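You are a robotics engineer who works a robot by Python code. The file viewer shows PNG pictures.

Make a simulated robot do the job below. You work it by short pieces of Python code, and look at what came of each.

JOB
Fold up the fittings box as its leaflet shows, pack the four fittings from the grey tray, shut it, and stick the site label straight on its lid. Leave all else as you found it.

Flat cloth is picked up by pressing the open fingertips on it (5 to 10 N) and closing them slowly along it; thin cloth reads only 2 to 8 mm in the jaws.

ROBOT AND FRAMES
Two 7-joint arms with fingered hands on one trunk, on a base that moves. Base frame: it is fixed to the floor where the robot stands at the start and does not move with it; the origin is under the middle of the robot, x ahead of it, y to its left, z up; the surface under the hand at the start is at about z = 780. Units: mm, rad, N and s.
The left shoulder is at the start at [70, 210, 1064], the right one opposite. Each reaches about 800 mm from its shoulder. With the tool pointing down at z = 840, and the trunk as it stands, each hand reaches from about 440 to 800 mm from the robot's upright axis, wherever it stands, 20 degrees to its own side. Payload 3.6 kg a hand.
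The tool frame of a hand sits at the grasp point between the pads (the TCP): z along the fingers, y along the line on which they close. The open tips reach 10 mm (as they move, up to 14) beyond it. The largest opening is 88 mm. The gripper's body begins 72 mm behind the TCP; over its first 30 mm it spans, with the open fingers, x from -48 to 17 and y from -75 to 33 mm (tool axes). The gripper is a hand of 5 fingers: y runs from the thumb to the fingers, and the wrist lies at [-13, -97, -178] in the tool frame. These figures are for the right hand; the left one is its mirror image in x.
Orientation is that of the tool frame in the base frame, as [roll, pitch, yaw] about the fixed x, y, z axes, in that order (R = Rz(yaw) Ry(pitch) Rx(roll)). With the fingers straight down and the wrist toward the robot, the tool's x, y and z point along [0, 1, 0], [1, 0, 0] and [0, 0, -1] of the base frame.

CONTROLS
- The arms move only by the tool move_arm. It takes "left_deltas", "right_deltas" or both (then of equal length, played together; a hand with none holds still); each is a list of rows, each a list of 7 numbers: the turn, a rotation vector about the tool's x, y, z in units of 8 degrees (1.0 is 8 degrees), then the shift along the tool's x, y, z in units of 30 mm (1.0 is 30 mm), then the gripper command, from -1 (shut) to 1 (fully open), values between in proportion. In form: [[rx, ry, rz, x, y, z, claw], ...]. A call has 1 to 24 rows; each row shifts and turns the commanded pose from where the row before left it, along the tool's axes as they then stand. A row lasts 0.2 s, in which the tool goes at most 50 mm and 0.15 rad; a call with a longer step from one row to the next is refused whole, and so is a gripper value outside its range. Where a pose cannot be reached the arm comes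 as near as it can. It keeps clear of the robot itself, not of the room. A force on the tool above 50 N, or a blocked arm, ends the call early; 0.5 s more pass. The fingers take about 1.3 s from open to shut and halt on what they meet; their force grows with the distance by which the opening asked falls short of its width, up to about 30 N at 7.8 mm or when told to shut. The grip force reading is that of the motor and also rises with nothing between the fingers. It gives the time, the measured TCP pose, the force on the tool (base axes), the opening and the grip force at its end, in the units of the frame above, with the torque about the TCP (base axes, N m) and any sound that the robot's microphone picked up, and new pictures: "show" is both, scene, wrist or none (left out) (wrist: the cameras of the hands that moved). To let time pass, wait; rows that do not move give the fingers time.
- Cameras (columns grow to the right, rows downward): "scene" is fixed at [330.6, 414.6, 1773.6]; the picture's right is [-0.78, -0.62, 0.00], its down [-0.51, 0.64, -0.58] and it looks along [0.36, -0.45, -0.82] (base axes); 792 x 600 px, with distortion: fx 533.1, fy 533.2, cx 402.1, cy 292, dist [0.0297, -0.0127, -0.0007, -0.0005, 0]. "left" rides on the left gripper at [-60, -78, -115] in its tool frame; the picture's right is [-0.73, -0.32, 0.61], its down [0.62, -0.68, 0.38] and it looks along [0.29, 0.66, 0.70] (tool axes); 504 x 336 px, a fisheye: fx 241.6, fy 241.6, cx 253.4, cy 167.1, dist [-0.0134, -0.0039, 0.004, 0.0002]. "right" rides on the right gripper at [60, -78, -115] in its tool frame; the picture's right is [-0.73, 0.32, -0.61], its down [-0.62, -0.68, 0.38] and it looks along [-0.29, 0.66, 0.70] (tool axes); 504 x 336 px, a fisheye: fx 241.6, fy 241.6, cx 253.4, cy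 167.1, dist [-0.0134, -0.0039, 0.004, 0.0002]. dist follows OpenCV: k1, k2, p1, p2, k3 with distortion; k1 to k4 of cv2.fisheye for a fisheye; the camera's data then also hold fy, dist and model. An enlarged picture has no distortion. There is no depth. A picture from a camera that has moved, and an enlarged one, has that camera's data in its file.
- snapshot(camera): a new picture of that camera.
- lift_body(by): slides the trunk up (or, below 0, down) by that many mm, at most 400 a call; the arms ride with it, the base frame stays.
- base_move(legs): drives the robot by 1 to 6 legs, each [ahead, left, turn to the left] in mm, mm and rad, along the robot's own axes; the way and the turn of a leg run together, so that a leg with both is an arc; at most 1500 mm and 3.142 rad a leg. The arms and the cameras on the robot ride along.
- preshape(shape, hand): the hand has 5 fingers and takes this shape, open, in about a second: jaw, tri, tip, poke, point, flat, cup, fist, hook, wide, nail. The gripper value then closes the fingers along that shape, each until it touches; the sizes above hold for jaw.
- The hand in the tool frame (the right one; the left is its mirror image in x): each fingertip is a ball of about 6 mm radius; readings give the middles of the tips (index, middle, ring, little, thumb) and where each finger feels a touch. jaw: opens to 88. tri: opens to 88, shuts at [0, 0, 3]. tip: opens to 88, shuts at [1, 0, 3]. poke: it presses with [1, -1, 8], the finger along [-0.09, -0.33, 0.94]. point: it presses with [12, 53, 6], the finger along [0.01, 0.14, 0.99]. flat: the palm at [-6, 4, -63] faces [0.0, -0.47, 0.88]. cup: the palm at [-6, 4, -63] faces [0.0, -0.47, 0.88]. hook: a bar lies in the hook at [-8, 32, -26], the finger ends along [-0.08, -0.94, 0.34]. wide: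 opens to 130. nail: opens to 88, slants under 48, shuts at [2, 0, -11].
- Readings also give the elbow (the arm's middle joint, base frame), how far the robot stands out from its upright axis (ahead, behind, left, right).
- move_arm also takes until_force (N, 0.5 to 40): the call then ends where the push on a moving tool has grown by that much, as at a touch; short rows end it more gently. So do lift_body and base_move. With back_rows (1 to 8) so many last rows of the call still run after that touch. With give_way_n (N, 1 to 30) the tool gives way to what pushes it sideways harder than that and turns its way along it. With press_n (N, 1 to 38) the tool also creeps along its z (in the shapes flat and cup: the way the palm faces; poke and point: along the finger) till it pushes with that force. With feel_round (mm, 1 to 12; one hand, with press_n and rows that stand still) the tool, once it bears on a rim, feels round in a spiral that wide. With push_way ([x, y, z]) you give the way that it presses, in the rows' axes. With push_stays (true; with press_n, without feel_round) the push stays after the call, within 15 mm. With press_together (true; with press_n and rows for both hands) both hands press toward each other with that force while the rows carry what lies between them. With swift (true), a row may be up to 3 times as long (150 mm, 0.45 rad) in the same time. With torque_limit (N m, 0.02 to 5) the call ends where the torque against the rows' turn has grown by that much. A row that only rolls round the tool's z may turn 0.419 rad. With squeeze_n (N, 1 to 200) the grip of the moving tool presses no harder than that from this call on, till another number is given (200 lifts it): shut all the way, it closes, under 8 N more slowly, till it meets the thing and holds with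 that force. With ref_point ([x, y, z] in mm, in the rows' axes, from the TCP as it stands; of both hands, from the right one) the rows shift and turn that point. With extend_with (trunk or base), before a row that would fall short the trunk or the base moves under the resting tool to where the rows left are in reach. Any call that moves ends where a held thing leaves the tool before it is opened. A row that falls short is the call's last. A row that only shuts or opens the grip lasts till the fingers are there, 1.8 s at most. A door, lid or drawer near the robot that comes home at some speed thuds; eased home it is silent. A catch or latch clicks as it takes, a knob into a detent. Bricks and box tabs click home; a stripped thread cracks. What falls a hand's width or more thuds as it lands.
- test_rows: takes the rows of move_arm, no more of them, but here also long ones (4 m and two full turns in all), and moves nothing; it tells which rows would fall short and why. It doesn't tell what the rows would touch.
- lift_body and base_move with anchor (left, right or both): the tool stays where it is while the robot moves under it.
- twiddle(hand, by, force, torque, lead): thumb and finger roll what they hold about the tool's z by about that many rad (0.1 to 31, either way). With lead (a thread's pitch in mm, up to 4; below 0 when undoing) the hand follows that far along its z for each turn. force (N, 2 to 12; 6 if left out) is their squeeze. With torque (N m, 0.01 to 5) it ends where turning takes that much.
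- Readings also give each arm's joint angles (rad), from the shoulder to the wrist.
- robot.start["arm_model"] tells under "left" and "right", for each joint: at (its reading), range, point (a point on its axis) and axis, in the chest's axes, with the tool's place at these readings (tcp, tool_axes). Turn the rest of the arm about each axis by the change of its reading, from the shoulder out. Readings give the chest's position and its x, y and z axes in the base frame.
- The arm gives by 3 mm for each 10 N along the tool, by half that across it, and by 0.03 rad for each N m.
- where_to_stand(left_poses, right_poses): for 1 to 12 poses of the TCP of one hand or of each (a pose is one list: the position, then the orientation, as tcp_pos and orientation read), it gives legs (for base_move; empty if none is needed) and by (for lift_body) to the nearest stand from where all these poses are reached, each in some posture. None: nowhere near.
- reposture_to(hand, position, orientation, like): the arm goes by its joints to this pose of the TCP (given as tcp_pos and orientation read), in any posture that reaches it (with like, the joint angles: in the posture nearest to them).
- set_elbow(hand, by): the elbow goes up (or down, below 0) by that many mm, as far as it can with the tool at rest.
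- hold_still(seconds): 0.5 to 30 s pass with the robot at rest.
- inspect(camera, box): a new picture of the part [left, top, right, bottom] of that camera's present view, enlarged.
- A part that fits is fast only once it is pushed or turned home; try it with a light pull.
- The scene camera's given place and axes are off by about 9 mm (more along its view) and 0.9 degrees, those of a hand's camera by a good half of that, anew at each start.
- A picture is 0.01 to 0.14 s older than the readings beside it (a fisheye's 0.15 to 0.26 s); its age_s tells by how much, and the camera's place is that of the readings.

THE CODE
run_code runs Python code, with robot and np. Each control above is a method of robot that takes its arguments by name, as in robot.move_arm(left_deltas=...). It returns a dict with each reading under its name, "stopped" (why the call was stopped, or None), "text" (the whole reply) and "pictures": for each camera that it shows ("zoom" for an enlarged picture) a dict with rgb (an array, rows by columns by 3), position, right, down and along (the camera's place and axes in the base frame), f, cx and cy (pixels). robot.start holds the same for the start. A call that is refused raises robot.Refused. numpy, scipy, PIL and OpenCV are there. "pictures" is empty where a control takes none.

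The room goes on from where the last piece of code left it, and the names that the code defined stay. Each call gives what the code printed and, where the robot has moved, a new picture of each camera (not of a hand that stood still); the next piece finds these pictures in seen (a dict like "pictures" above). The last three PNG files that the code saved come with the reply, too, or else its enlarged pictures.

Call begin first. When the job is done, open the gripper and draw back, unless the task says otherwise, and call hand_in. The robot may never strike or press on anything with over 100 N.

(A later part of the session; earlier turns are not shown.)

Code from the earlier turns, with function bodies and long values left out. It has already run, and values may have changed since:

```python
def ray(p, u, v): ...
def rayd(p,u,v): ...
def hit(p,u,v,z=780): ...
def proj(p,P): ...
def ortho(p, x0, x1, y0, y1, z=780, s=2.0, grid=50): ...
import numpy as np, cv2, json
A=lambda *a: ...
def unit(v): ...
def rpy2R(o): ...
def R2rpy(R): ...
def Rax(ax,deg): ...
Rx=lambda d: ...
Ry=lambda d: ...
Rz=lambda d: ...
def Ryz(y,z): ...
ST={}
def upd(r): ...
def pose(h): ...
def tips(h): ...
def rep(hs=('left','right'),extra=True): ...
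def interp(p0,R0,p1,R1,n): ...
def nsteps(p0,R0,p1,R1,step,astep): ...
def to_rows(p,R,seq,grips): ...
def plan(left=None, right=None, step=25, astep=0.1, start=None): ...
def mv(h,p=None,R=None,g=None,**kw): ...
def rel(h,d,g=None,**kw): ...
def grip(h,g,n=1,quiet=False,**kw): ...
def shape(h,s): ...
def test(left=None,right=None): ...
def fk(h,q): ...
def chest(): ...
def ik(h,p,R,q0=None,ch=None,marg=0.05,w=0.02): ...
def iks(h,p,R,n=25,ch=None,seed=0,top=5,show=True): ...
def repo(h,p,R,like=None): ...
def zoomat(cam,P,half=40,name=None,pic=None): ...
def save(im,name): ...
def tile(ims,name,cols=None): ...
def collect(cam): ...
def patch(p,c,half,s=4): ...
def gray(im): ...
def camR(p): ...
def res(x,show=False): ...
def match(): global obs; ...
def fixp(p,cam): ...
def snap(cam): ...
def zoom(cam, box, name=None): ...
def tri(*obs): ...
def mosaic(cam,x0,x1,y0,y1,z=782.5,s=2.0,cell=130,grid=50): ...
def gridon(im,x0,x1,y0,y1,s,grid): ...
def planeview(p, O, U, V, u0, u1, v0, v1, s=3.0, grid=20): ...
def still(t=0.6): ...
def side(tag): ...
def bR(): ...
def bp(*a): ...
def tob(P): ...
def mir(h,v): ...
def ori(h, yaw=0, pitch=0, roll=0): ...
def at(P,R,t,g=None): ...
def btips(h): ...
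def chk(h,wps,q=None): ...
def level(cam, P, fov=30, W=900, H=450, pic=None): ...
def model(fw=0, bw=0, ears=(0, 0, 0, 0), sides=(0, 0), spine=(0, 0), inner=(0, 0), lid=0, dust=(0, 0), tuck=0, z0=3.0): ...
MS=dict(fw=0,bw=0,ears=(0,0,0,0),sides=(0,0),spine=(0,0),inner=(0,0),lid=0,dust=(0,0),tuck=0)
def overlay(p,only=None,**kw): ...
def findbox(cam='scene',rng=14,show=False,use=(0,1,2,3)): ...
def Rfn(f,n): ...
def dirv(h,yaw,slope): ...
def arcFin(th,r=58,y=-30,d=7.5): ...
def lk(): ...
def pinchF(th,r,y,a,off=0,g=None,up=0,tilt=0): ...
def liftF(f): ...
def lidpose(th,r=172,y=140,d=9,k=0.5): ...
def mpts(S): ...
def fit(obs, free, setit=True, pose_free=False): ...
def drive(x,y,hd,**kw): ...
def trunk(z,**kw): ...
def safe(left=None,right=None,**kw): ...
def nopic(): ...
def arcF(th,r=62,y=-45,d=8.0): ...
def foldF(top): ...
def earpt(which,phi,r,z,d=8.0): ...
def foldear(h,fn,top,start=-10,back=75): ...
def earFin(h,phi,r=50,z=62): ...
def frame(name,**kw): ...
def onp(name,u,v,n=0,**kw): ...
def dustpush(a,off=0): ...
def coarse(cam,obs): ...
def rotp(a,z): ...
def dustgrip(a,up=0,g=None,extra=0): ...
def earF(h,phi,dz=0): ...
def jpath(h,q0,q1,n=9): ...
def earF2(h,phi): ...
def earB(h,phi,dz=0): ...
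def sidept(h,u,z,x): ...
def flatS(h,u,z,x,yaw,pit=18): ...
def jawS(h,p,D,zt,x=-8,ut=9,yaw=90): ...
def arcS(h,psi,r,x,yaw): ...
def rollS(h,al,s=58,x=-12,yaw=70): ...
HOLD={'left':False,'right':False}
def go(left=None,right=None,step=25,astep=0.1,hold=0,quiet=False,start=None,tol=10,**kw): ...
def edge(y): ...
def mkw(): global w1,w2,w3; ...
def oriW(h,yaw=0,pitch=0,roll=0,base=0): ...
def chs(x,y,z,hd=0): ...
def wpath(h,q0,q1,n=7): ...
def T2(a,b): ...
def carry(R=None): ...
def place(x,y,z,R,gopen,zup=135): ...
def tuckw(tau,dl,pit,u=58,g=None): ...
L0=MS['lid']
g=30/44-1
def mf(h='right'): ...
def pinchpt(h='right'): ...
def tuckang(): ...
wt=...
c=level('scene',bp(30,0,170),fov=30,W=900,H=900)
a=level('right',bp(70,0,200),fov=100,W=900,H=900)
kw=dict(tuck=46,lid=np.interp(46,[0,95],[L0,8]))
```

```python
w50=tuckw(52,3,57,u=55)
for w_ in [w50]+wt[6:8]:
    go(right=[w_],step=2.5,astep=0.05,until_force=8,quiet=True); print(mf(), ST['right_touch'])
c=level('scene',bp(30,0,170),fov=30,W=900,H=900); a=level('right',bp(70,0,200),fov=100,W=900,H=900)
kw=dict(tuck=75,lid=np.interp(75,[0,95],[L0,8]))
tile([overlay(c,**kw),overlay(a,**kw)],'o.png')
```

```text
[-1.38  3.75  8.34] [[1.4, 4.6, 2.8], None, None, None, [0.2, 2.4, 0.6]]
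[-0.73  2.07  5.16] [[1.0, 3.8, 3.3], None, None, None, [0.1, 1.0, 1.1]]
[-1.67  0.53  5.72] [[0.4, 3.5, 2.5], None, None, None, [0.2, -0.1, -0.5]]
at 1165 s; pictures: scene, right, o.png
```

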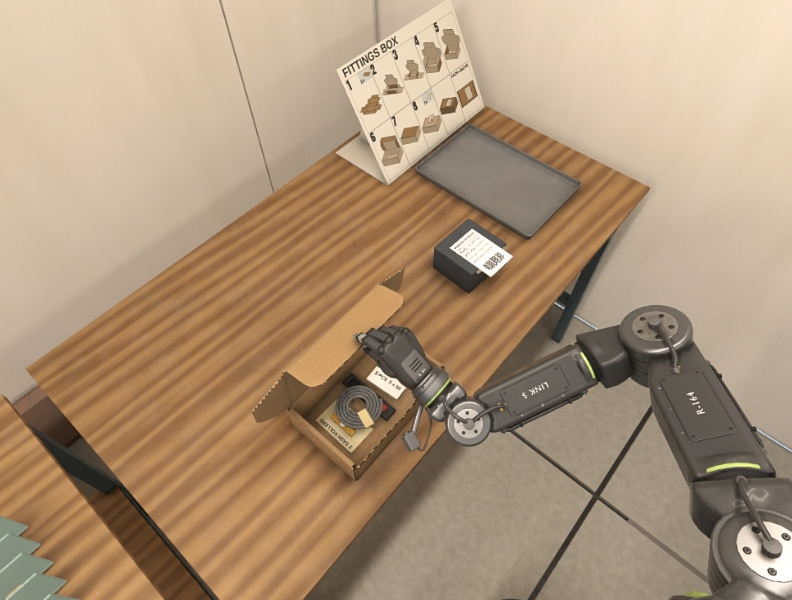

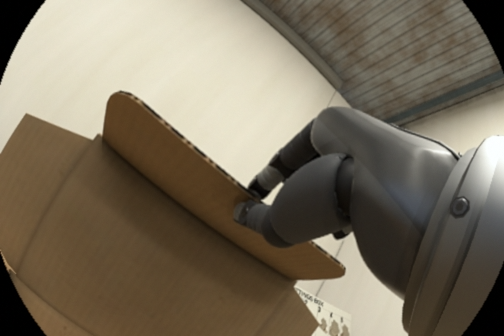

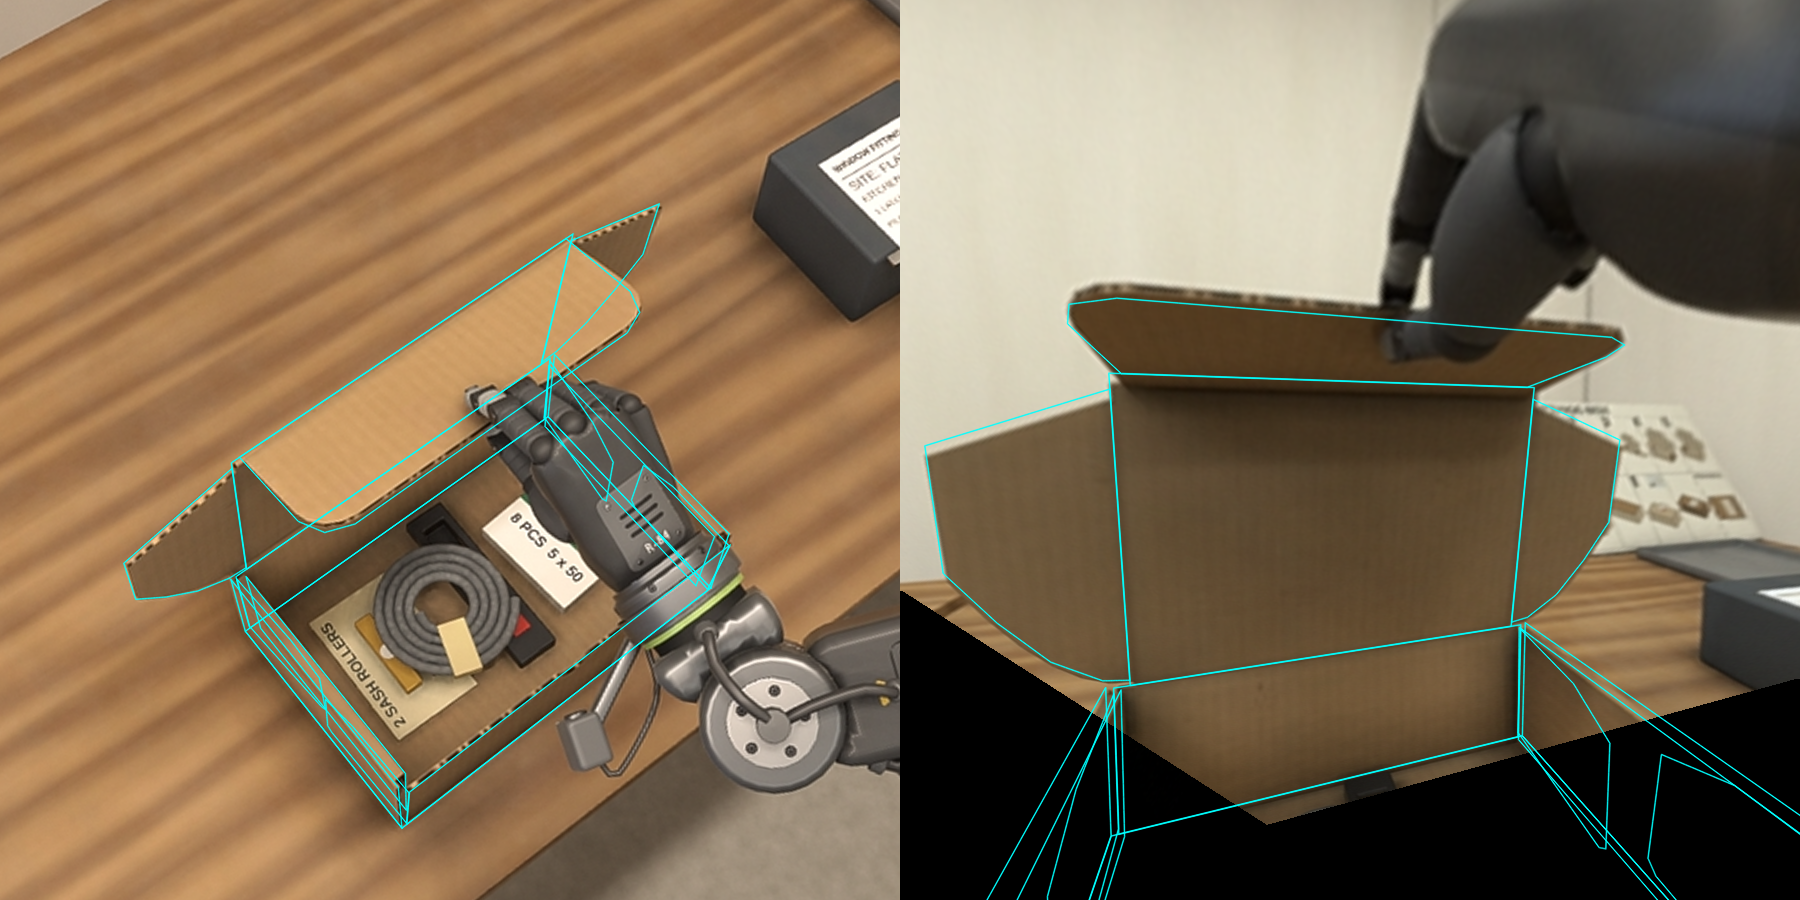

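```python
def ang2(P=None):
    # lid and tuck angles from the pinch point, u known
    P=tob(pinchpt() if P is None else P); dx,dz=80-P[0],P[2]-81; r2=dx*dx+dz*dz; u=UP
    tau=np.arccos(np.clip((r2-156**2-u*u)/(2*156*u),-1,1)); dl=np.arctan2(dx,dz)-np.arctan2(u*np.sin(tau),156+u*np.cos(tau))
    return np.degrees(dl),np.degrees(tau),dx,dz
UP=54.5
def mom():
    still(1.0); F=-A(ST['right_mean force']); dl,tau,dx,dz=ang2(); a=np.radians(dl+tau)
    Mt=-F[2]*UP*np.sin(a)-F[0]*UP*np.cos(a); Ml=-F[2]*dx-F[0]*dz
    print('lid %.1f tuck %.1f Mt %.0f Ml %.0f'%(dl,tau,Mt,Ml),np.round(F,2)); return Mt
mom()
for w_ in wt[8:]:
    go(right=[w_],step=2.5,astep=0.05,until_force=8,quiet=True); mom()
still(5); mom()
for t in (88,80,72,64,56):
    go(right=[tuckw(t,np.interp(t,[55,95],[0,8]),np.interp(t,[0,20,60,95],[8,30,62,78]),u=55)],step=2.5,astep=0.05,quiet=True)
    if mom()<25: break
```

```text
lid 6.9 tuck 69.0 Mt 284 Ml 202 [ 1.22 -0.22 -5.68]
lid 7.1 tuck 82.5 Mt 289 Ml 187 [ 1.32 -2.64 -5.32]
lid 8.7 tuck 93.1 Mt 277 Ml 279 [ 0.76 -1.05 -5.04]
lid 8.8 tuck 92.8 Mt 252 Ml 284 [ 0.5  -1.12 -4.61]
lid 6.6 tuck 88.7 Mt 144 Ml 266 [-0.47 -0.6  -2.7 ]
lid 5.2 tuck 82.0 Mt 99 Ml 139 [-0.09 -0.8  -1.82]
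lid 4.1 tuck 71.8 Mt 18 Ml 125 [-0.67  0.86 -0.18]
at 1184 s; pictures: scene, right
```

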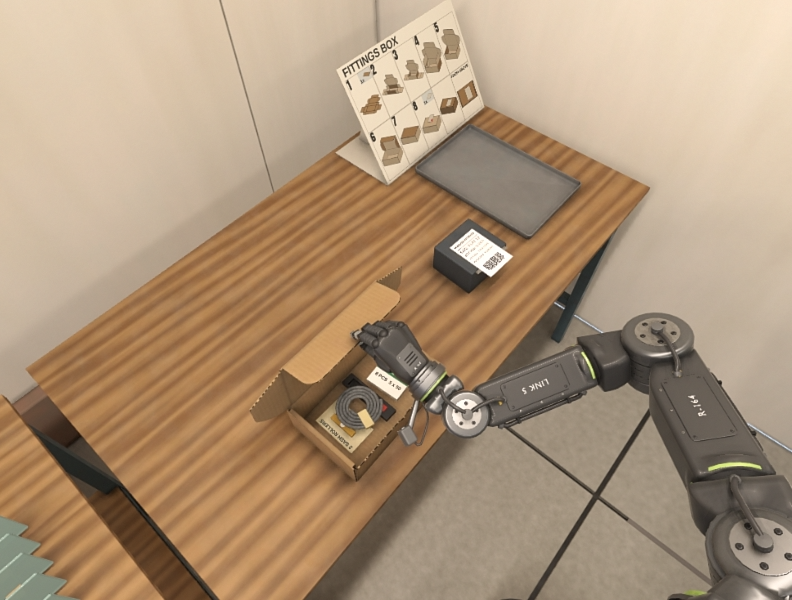

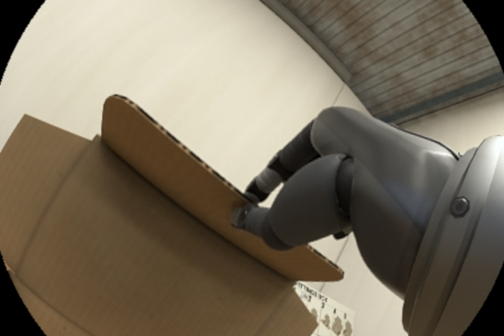

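```python
HOLD['right']=False
grip('right',40/44-1,n=3,quiet=True)
P,R=pose('right')
go(right=[(P-R[:,2]*50,R)],step=8,quiet=True)
go(right=[(bp(-110,-60,250),ori('right',0,50))],quiet=True)
still(1.0)
c=level('scene',bp(30,0,170),fov=30,W=900,H=900); a=level('right',bp(50,0,170),fov=80,W=900,H=900)
MS['tuck']=68; MS['lid']=0
tile([overlay(c),overlay(a)],'o.png')
```

```text
at 1191 s; pictures: scene, right, o.png
```

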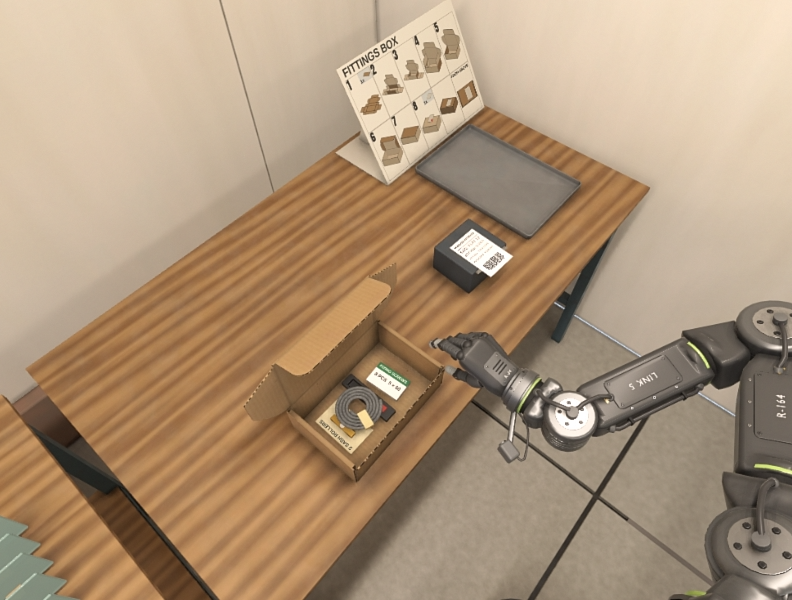

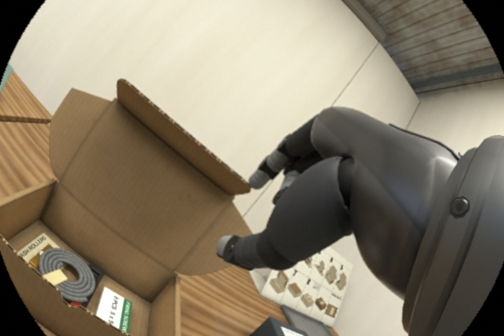

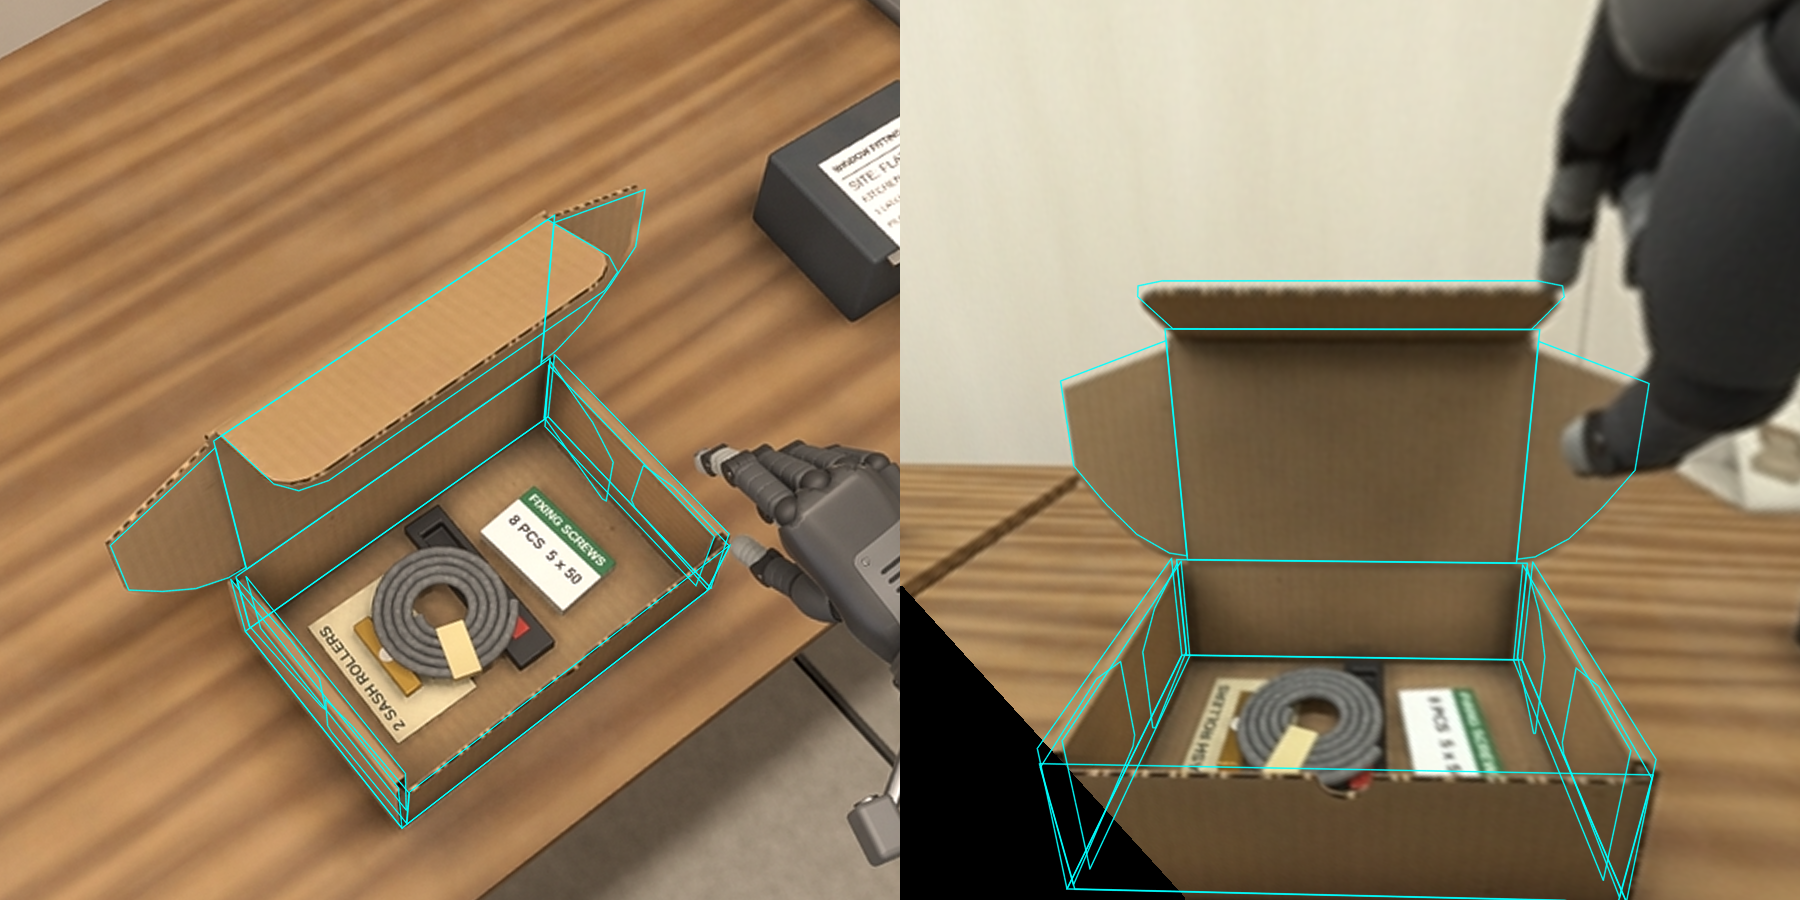

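```python
fit([(c,208,436,'lid',2),(c,107,541,'dL',5),(c,638,185,'dR',5),(c,546,212,'lid',1),(c,405,792,'front',1),(c,234,577,'back',2)],['lid'],pose_free=True)
MS['dust']=[0,0]
safe(right=[(A(480,60,1000),oriW('right',20,25))],quiet=True)
x,y,hd=ST['robot x, y, heading']; print(x,y,ST['chest position'])
PL_=A(x+400,y+300,960); RL_=oriW('left',30,15)
q0=A(ST['left_joint angles']); q1,e,ea,_=ik('left',PL_,RL_,A(1.3,1.3,-1.6,2.1,1.0,-0.9,0.6)); print(np.round(q0,2),np.round(q1,2),e)
print(np.round(bp(0,0,0)+jpath('left',q0,q1,8)@bR().T).tolist())
```

```text
{'lid': -1.2, 'dx': 1.0, 'dy': 0.9, 'dyaw': 0.1} res [0.6 1.3 0.6 1.1 1.1 0.6]
37.9 334.9 [39.1, 332.5, 1160.4]
[-0.66  0.06  0.5   1.3  -1.64  0.49  1.56] [ 1.34  1.78 -1.58  2.36  1.32 -0.47  0.14] 0.032048052564576754
[[167.0, 701.0, 502.0], [441.0, 681.0, 632.0], [585.0, 621.0, 798.0], [628.0, 562.0, 922.0], [621.0, 538.0, 981.0], [587.0, 559.0, 991.0], [527.0, 608.0, 977.0], [438.0, 635.0, 960.0]]
at 1193 s; pictures: scene, right
```

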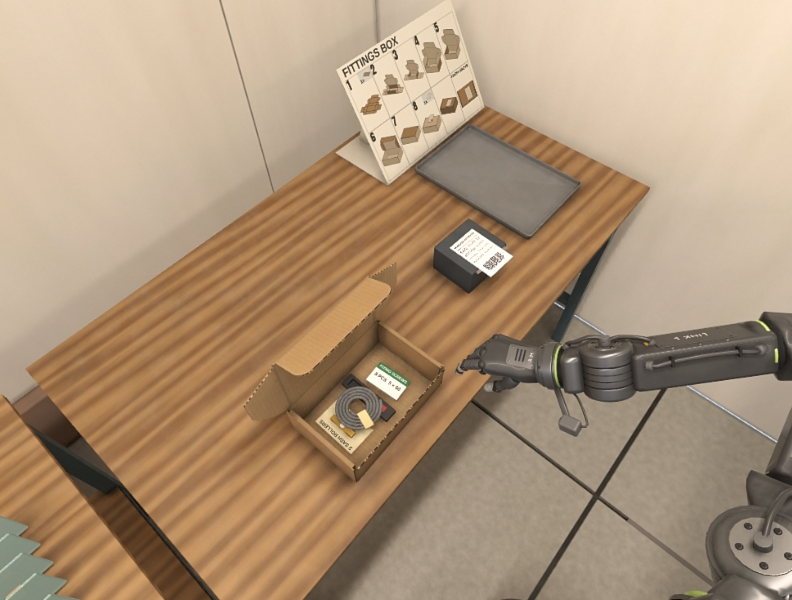

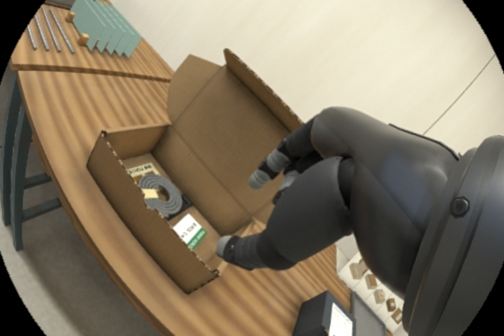

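```python
w=[(A(x+260,y+340,680),oriW('left',10,10)),(A(x+380,y+300,860),oriW('left',25,25)),(A(x+410,y+290,1000),oriW('left',30,25))]
chk('left',w); print(test(left=w))
```

```text
[-0.69, 0.02, 0.56, 2.01, -2.13, 0.85, 2.17] err 0.0 0.0 marg 0.42 elb [-68. 564. 907.] wr [176. 709. 838.]
[-0.42, 0.27, 0.55, 2.29, -2.01, 1.11, 2.47] err 0.0 0.0 marg 0.23 elb [  9. 640. 884.] wr [275. 715. 980.]
[-0.11, 0.6, 0.56, 2.39, -1.9, 1.36, 2.9] err 0.0 0.0 marg 0.05 elb [104. 730. 916.] wr [ 313.  717. 1120.]
every row is in reach
left fingertips at the last pose, as now bent (base frame): [[454.0, 616.0, 1002.0], [460.0, 628.0, 1001.0], [466.0, 641.0, 1004.0], [470.0, 653.0, 1014.0], [440.0, 629.0, 994.0]]
at 1193 s; pictures: scene
```

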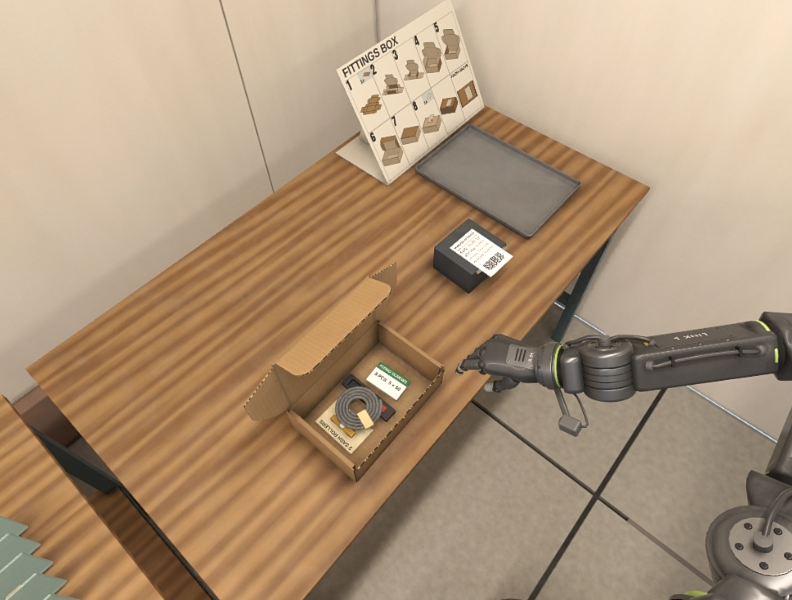

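```python
go(left=w)
drive(30,150,0)
x,y,hd=ST['robot x, y, heading']
PL_=A(x+440,y+300,1020); RL_=oriW('left',30,15)
q0=A(ST['left_joint angles']); q1,e,ea,_=ik('left',PL_,RL_,A(1.3,1.3,-1.6,2.1,1.0,-0.9,0.6)); print(np.round(q0,2),np.round(q1,2),e)
print(np.round(bp(0,0,0)+jpath('left',q0,q1,8)@bR().T).tolist(), pose('right')[0])
```

```text
L p[447.5, 625.2, 999.9] o[2.712, 0.002, 1.043] F[0.1, 0.4, -0.2] w6.8 gf0.1
  > left joints allow a turn about the tool's z of: [1.396, 0.0]
base [32.8, 147.8, 0.009] None
[-0.28  0.78  0.58  2.4  -1.84  1.15  2.97] [ 1.47  1.65 -1.46  2.25  1.5  -0.67  0.11] 0.024864076915260293
[[436.0, 441.0, 1000.0], [432.0, 327.0, 1075.0], [415.0, 268.0, 1146.0], [429.0, 252.0, 1192.0], [477.0, 268.0, 1198.0], [524.0, 320.0, 1157.0], [528.0, 393.0, 1087.0], [472.0, 448.0, 1020.0]] [ 475.7 -122.7  998.4]
at 1200 s; pictures: scene, right, left
```

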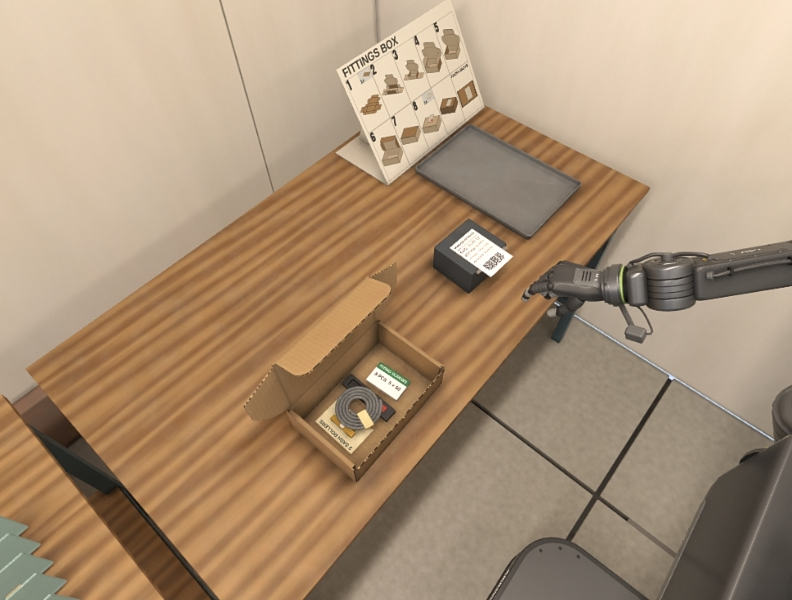

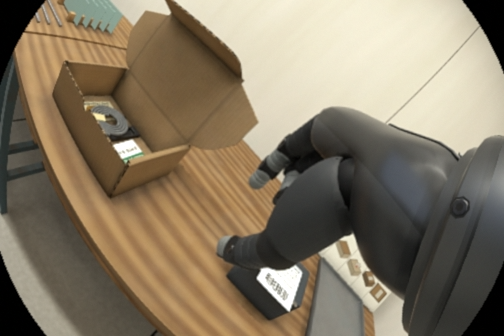

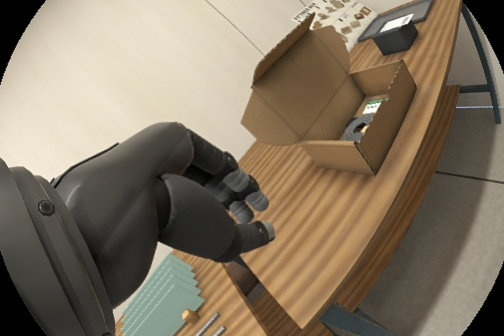

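```python
try: repo('left',PL_,RL_,like=[float(v) for v in q1])
except Exception as e: print(e)
shape('right','flat')
FT=A(ST['right_fingertips']); print(FT)
def dustw(h,phi,yaw,pit=18,u=58,v=74,gap=0,**kw):
    # flat hand: index tip at (u,v) on the flap's outer face; backed off so that no other tip cuts the flap
    nm='dR' if h=='right' else 'dL'; d=list(MS['dust']); d[1 if h=='right' else 0]=phi
    o,F=frame(nm,dust=d,**kw); R=ori(h,yaw,pit); T=mir(h,FT)
    P=o+F@A(u,v if h=='right' else -v,-7.4-gap)-R@T[0]
    L=(P+T@R.T-o)@F; m=(L[:,0]<72)&(L[:,0]>-5); over=max(0,(L[m,2]+7.4+gap).max()) if m.any() else 0
    return (P-F[:,2]*over,R),L
h='right'
for phi,yaw in[(0,80),(30,78),(60,72),(90,62),(115,48)]:
    (P,R),L=dustw(h,phi,yaw); print(phi,np.round(L).tolist(),np.round(tob(P+R@A(-13,-97,-178))))
```

```text
ik [1.47, 1.65, -1.46, 2.25, 1.5, -0.67, 0.11] 0.0 0.0
L p[474.0, 449.3, 1019.9] o[2.88, 0.003, 1.047] F[0.0, 0.5, 0.5] w6.8 gf0.0
[1.213, 1.667, -1.206, 2.26, 1.508, -0.651, 0.119]
[[  9.8  79.3 -19.5]
 [ -9.1  86.4 -13.3]
 [-27.4  76.  -12.8]
 [-47.   57.4 -25. ]
 [ 38.6  45.2 -38.4]]
0 [[58.0, 74.0, -7.0], [53.0, 71.0, -28.0], [66.0, 67.0, -44.0], [90.0, 74.0, -59.0], [91.0, 81.0, 28.0]] [  74. -388.  251.]
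30 [[58.0, 74.0, -7.0], [44.0, 71.0, -23.0], [47.0, 67.0, -43.0], [62.0, 74.0, -68.0], [103.0, 81.0, 8.0]] [  36. -384.  252.]
60 [[58.0, 74.0, -7.0], [39.0, 71.0, -16.0], [34.0, 67.0, -36.0], [37.0, 73.0, -65.0], [106.0, 81.0, -12.0]] [ -10. -362.  252.]
90 [[58.0, 74.0, -7.0], [37.0, 71.0, -9.0], [26.0, 67.0, -26.0], [18.0, 73.0, -54.0], [102.0, 81.0, -28.0]] [ -58. -322.  252.]
115 [[58.0, 74.0, -7.0], [37.0, 71.0, -5.0], [23.0, 67.0, -19.0], [10.0, 73.0, -46.0], [97.0, 80.0, -36.0]] [-103. -274.  252.]
at 1205 s; pictures: scene, right, left
```

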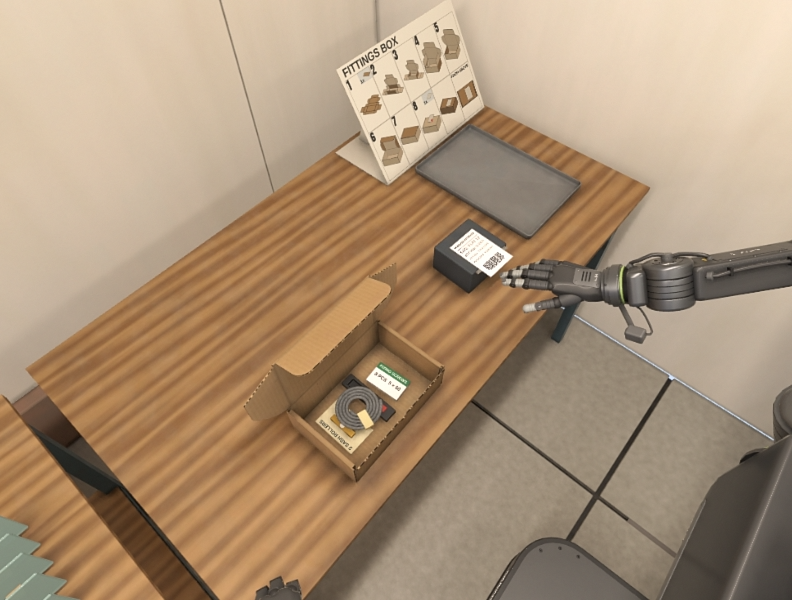

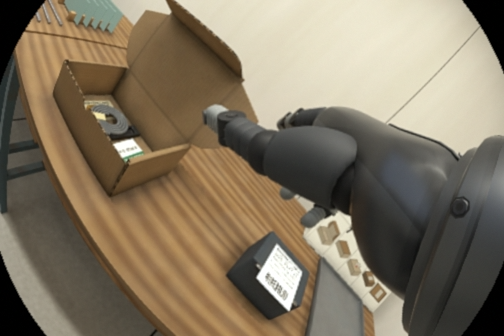

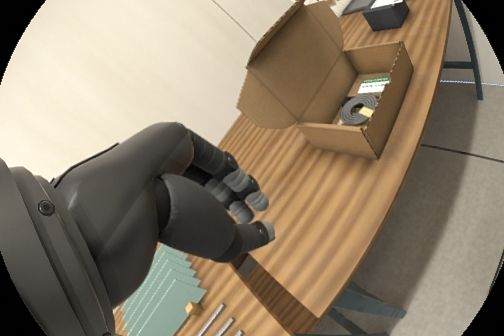

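```python
safe(right=[(A(500,-200,1010),oriW('right',45,18))],left=[(A(440,400,1000),oriW('left',40,15),-0.85)],quiet=True)
trunk(1200)
drive(195,134,0)
print(pose('right')[0],pose('left')[0])
RA=ori('left',58,8)
wa=[(bp(-70,120,150),RA,-0.85),(bp(-45,-30,110),RA,-0.85),(bp(-20,-46,70),RA,-0.85),(bp(-15,-48,34),RA,-0.85)]
chk('left',wa)
safe(left=wa[:2],until_force=3)
still(0.5)
c=level('scene',bp(0,0,150),fov=32,W=900,H=900); a=level('right',bp(0,0,170),fov=80,W=900,H=900)
tile([overlay(c),overlay(a)],'o.png')
```

```text
chest [32.3, 148.9, 1198.5] None
base [195.8, 131.3, -0.005] None
[ 658.  -221.9 1049.5] [ 606.   380.4 1038.6]
[1.01, 1.19, -1.38, 2.36, 1.04, -0.71, 0.22] err 0.0 0.0 marg 0.16 elb [ 387.  619. 1129.] wr [ 526.  365. 1093.]
[0.94, 0.62, -1.4, 2.11, 0.68, -0.94, 0.51] err 0.0 0.0 marg 0.4 elb [ 483.  499. 1045.] wr [ 550.  214. 1053.]
[0.91, 0.54, -1.43, 1.92, 0.66, -0.83, 0.45] err 0.0 0.0 marg 0.58 elb [ 487.  477. 1031.] wr [ 575.  198. 1013.]
[0.86, 0.51, -1.45, 1.82, 0.62, -0.75, 0.42] err 0.0 0.0 marg 0.67 elb [ 482.  469. 1017.] wr [580. 196. 977.]
L p[603.3, 104.7, 888.1] o[3.002, 0.001, 0.555] F[0.1, 0.0, 0.3] w6.8 gf0.1
  > left joints allow a turn about the tool's z of: [3.491, -0.698]
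at 1226 s; pictures: scene, right, left, o.png
```

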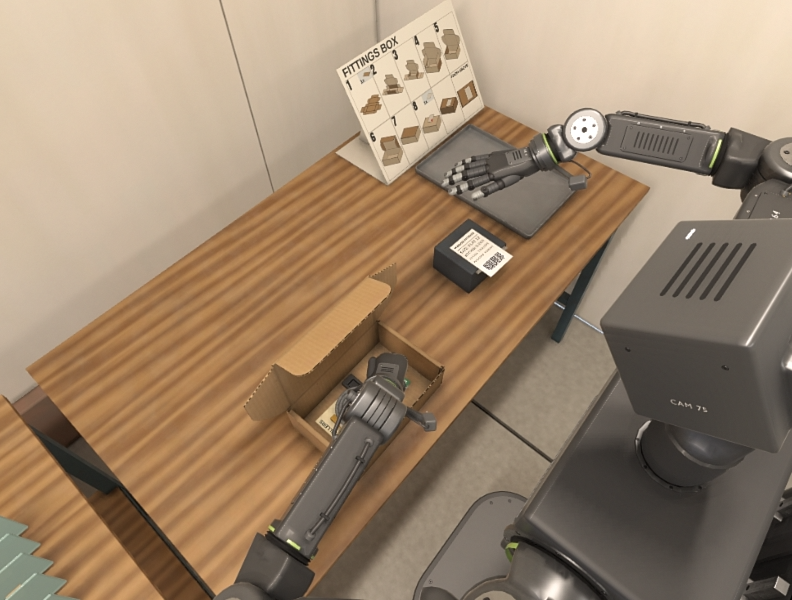

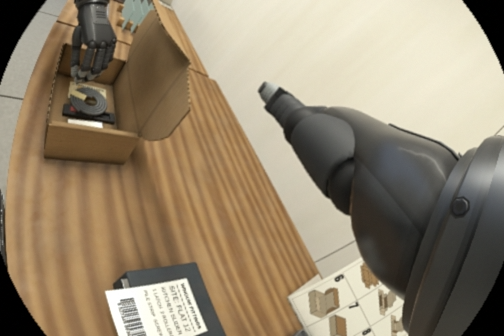

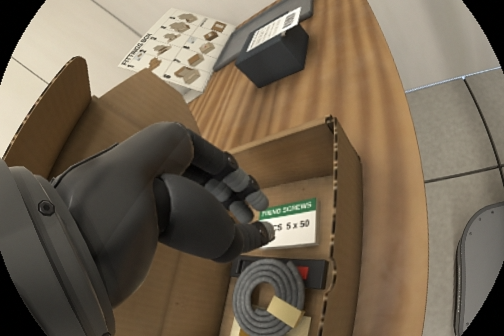

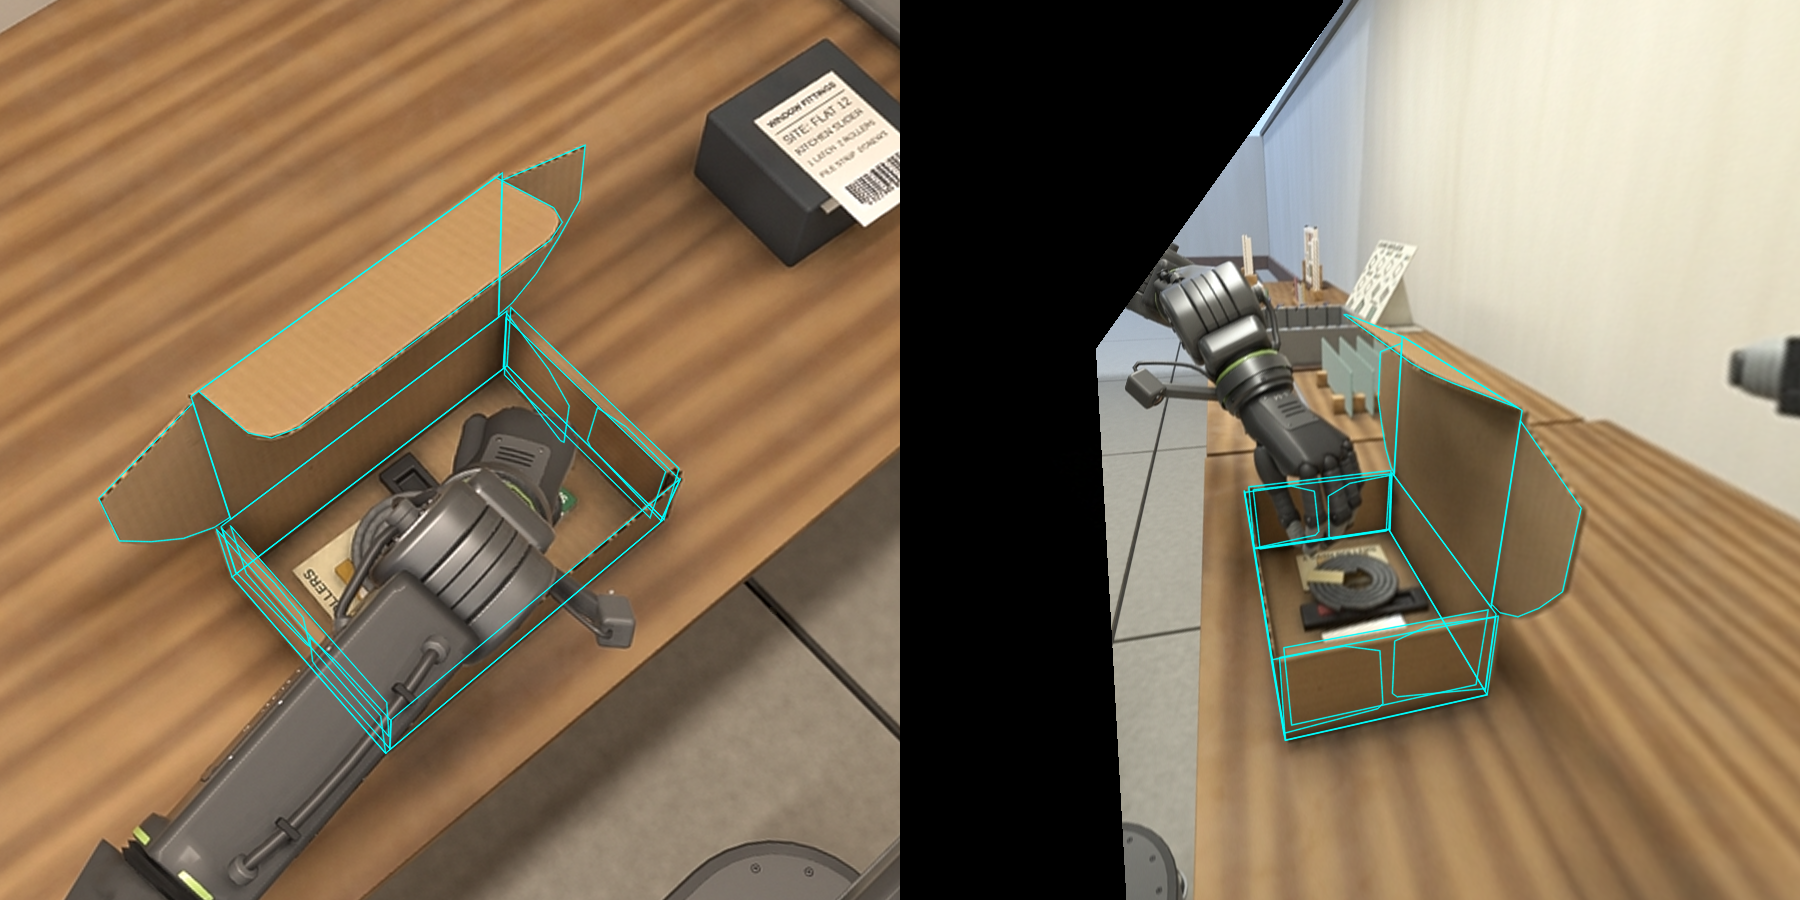

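```python
RA=ori('left',58,3)
go(left=[(bp(-18,-46,70),RA,-0.85),(bp(-12,-48,33),RA,-0.85)],step=8,until_force=3,quiet=True)
go(left=[(bp(-12,-48,22),RA,-0.85)],step=2,until_force=3,quiet=True)
grip('left',-0.85,n=7,press_n=18,push_stays=True)
print(btips('left'))
h='right'
def dyaw(phi): return np.interp(phi,[0,30,60,90,115,130],[85,80,72,58,42,34])
def dw(h,phi,**k): return dustw(h,phi,dyaw(phi),**k)[0]
wd0=[dustw(h,0,80,u=130,v=120,gap=25)[0],dustw(h,0,85,u=100,v=78,gap=15)[0],dustw(h,0,85,gap=12)[0]]
wd=[dw(h,p) for p in (0,10,20,35,50,65,80,95,105,115)]
chk(h,wd0+wd[::3]); print(test(right=wd0+wd))
go(right=wd0,step=12)
still(0.5)
c=level('scene',bp(50,-100,150),fov=22,W=900,H=800); a=level('right',bp(70,-120,150),fov=80,W=900,H=800)
tile([overlay(c),overlay(a)],'o.png')
```

```text
L p[635.2, 85.9, 804.3] o[3.096, 0.001, 0.552] F[-0.6, 0.0, -0.7] w7.2 gf0.0
  stopped: stopped in row 6 (left hand): the force on the tool changed by as much as was asked; the commanded pose now lies on the row's line, as far along as the tool got
  > left joints allow a turn about the tool's z of: [2.269, -0.873]
  > stopped in row 6 (left hand): the force on the tool changed by as much as was asked; the commanded pose now lies on the row's line, as far along as the tool got
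L p[633.9, 87.0, 804.8] o[3.095, 0.002, 0.551] F[-1.1, 3.5, 19.0] w6.6 gf0.1
  > left_mean force: [-1.39, 3.06, 15.92]
  > left_still pressing with: 18
  > left_touch: [-, -, -, -, [-3.0, -12.0, 9.5]]
  > right_mean force: [-0.01, 0.08, -0.14]
  > left joints allow a turn about the tool's z of: [2.269, -0.873]
[[-12.8 -58.4  22.4]
 [ -0.  -51.3  21.8]
 [ 11.1 -43.8  25.1]
 [ 22.8 -37.   35.2]
 [-19.3 -38.8  22.5]]
[1.1, 0.91, -1.13, 0.97, 2.27, -1.35, -1.55] err 0.1 0.0 marg 0.06 elb [ 454. -302. 1115.] wr [ 743. -326. 1076.]
[1.05, 0.82, -1.15, 0.92, 2.26, -1.35, -1.64] err 0.0 0.0 marg 0.07 elb [ 466. -283. 1096.] wr [ 752. -297. 1035.]
[1.03, 0.82, -1.16, 1.06, 2.24, -1.24, -1.55] err 0.0 0.0 marg 0.18 elb [ 464. -282. 1091.] wr [ 749. -255. 1031.]
[1.0, 0.86, -1.16, 1.14, 2.24, -1.2, -1.53] err 0.0 0.0 marg 0.21 elb [ 453. -292. 1091.] wr [ 737. -255. 1031.]
[0.91, 1.05, -1.17, 1.48, 2.24, -0.96, -1.39] err 0.0 0.0 marg 0.45 elb [ 406. -330. 1100.] wr [ 678. -247. 1032.]
[0.86, 1.24, -1.29, 1.93, 1.95, -0.47, -0.9] err 0.0 0.0 marg 0.58 elb [ 363. -357. 1123.] wr [ 591. -198. 1032.]
[0.22, 1.04, -0.64, 2.23, 0.73, -0.67, 0.25] err 0.0 0.0 marg 0.28 elb [ 321. -331. 1037.] wr [ 525. -122. 1032.]
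every row is in reach
right fingertips at the last pose, as now bent (base frame): [[673.0, 39.0, 933.0], [693.0, 31.0, 936.0], [699.0, 13.0, 937.0], [697.0, -16.0, 940.0], [630.0, 33.0, 945.0]]
R p[751.3, -106.8, 890.3] o[2.827, 0.001, 3.043] F[-0.2, 0.3, 0.7] w0.0 gf0.0
  > left_still pressing with: 18
  > left_touch: [-, -, -, -, [-2.7, -13.8, 8.6]]
  > right joints allow a turn about the tool's z of: [0.873, -0.175]
at 1240 s; pictures: scene, right, left, o.png
```

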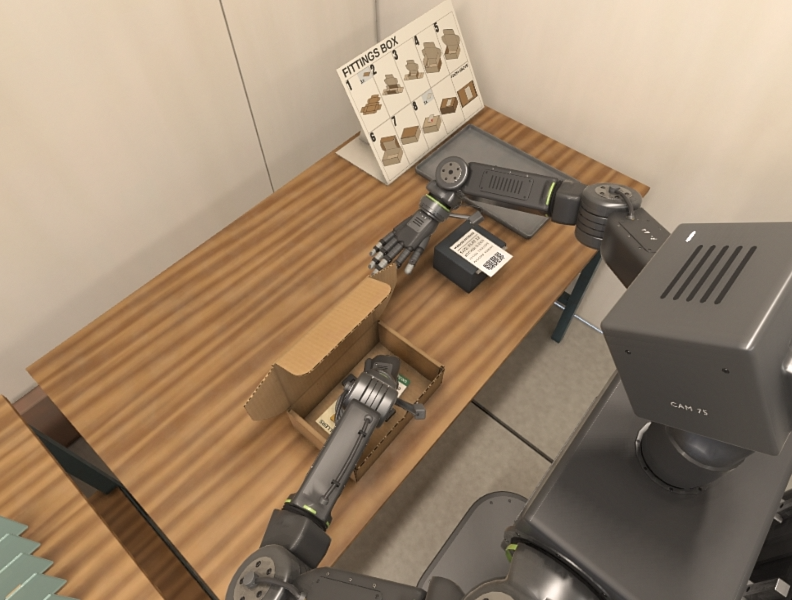

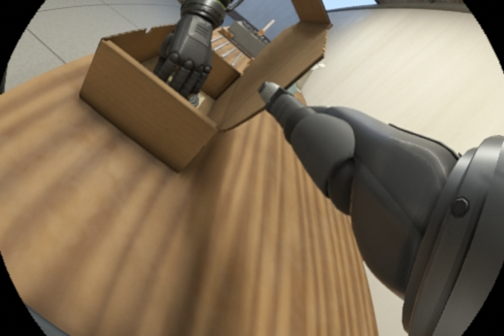

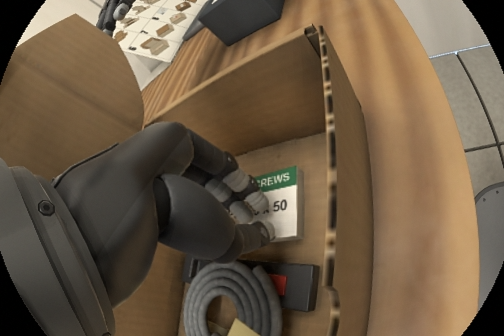

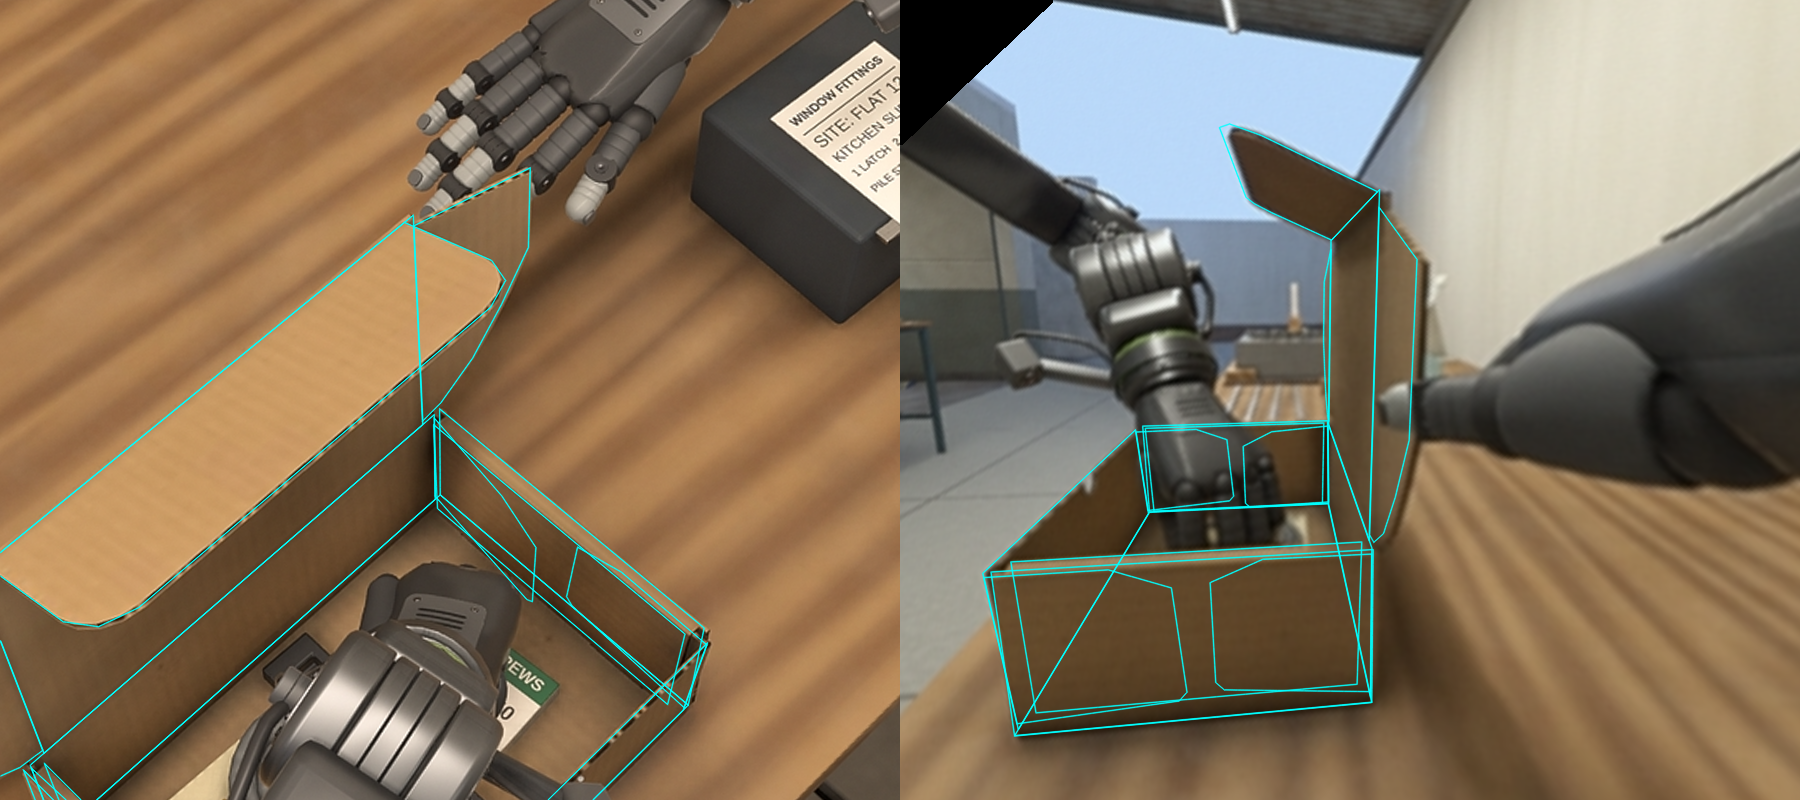

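```python
for w_ in wd[:5]:
    go(right=[w_],step=4,astep=0.05,until_force=8,quiet=True); print(mf(), ST['right_touch'][:2])
c=level('scene',bp(50,-100,150),fov=22,W=900,H=800); a=level('right',bp(50,-120,150),fov=80,W=900,H=800)
kw=dict(dust=[0,50])
tile([overlay(c,**kw),overlay(a,**kw)],'o.png')
```

```text
[ 0.56 -0.68 -0.46] [[14.9, 71.7, -29.1], None]
[1.29 0.09 0.33] [[15.3, 71.0, -30.3], None]
[ 1.34 -0.4   0.29] [[14.1, 80.5, -19.6], None]
[ 1.37 -1.73  0.55] [[13.9, 81.8, -21.7], None]
[ 2.33 -1.57  0.03] [[13.8, 84.9, -19.2], None]
at 1251 s; pictures: scene, right, o.png
```

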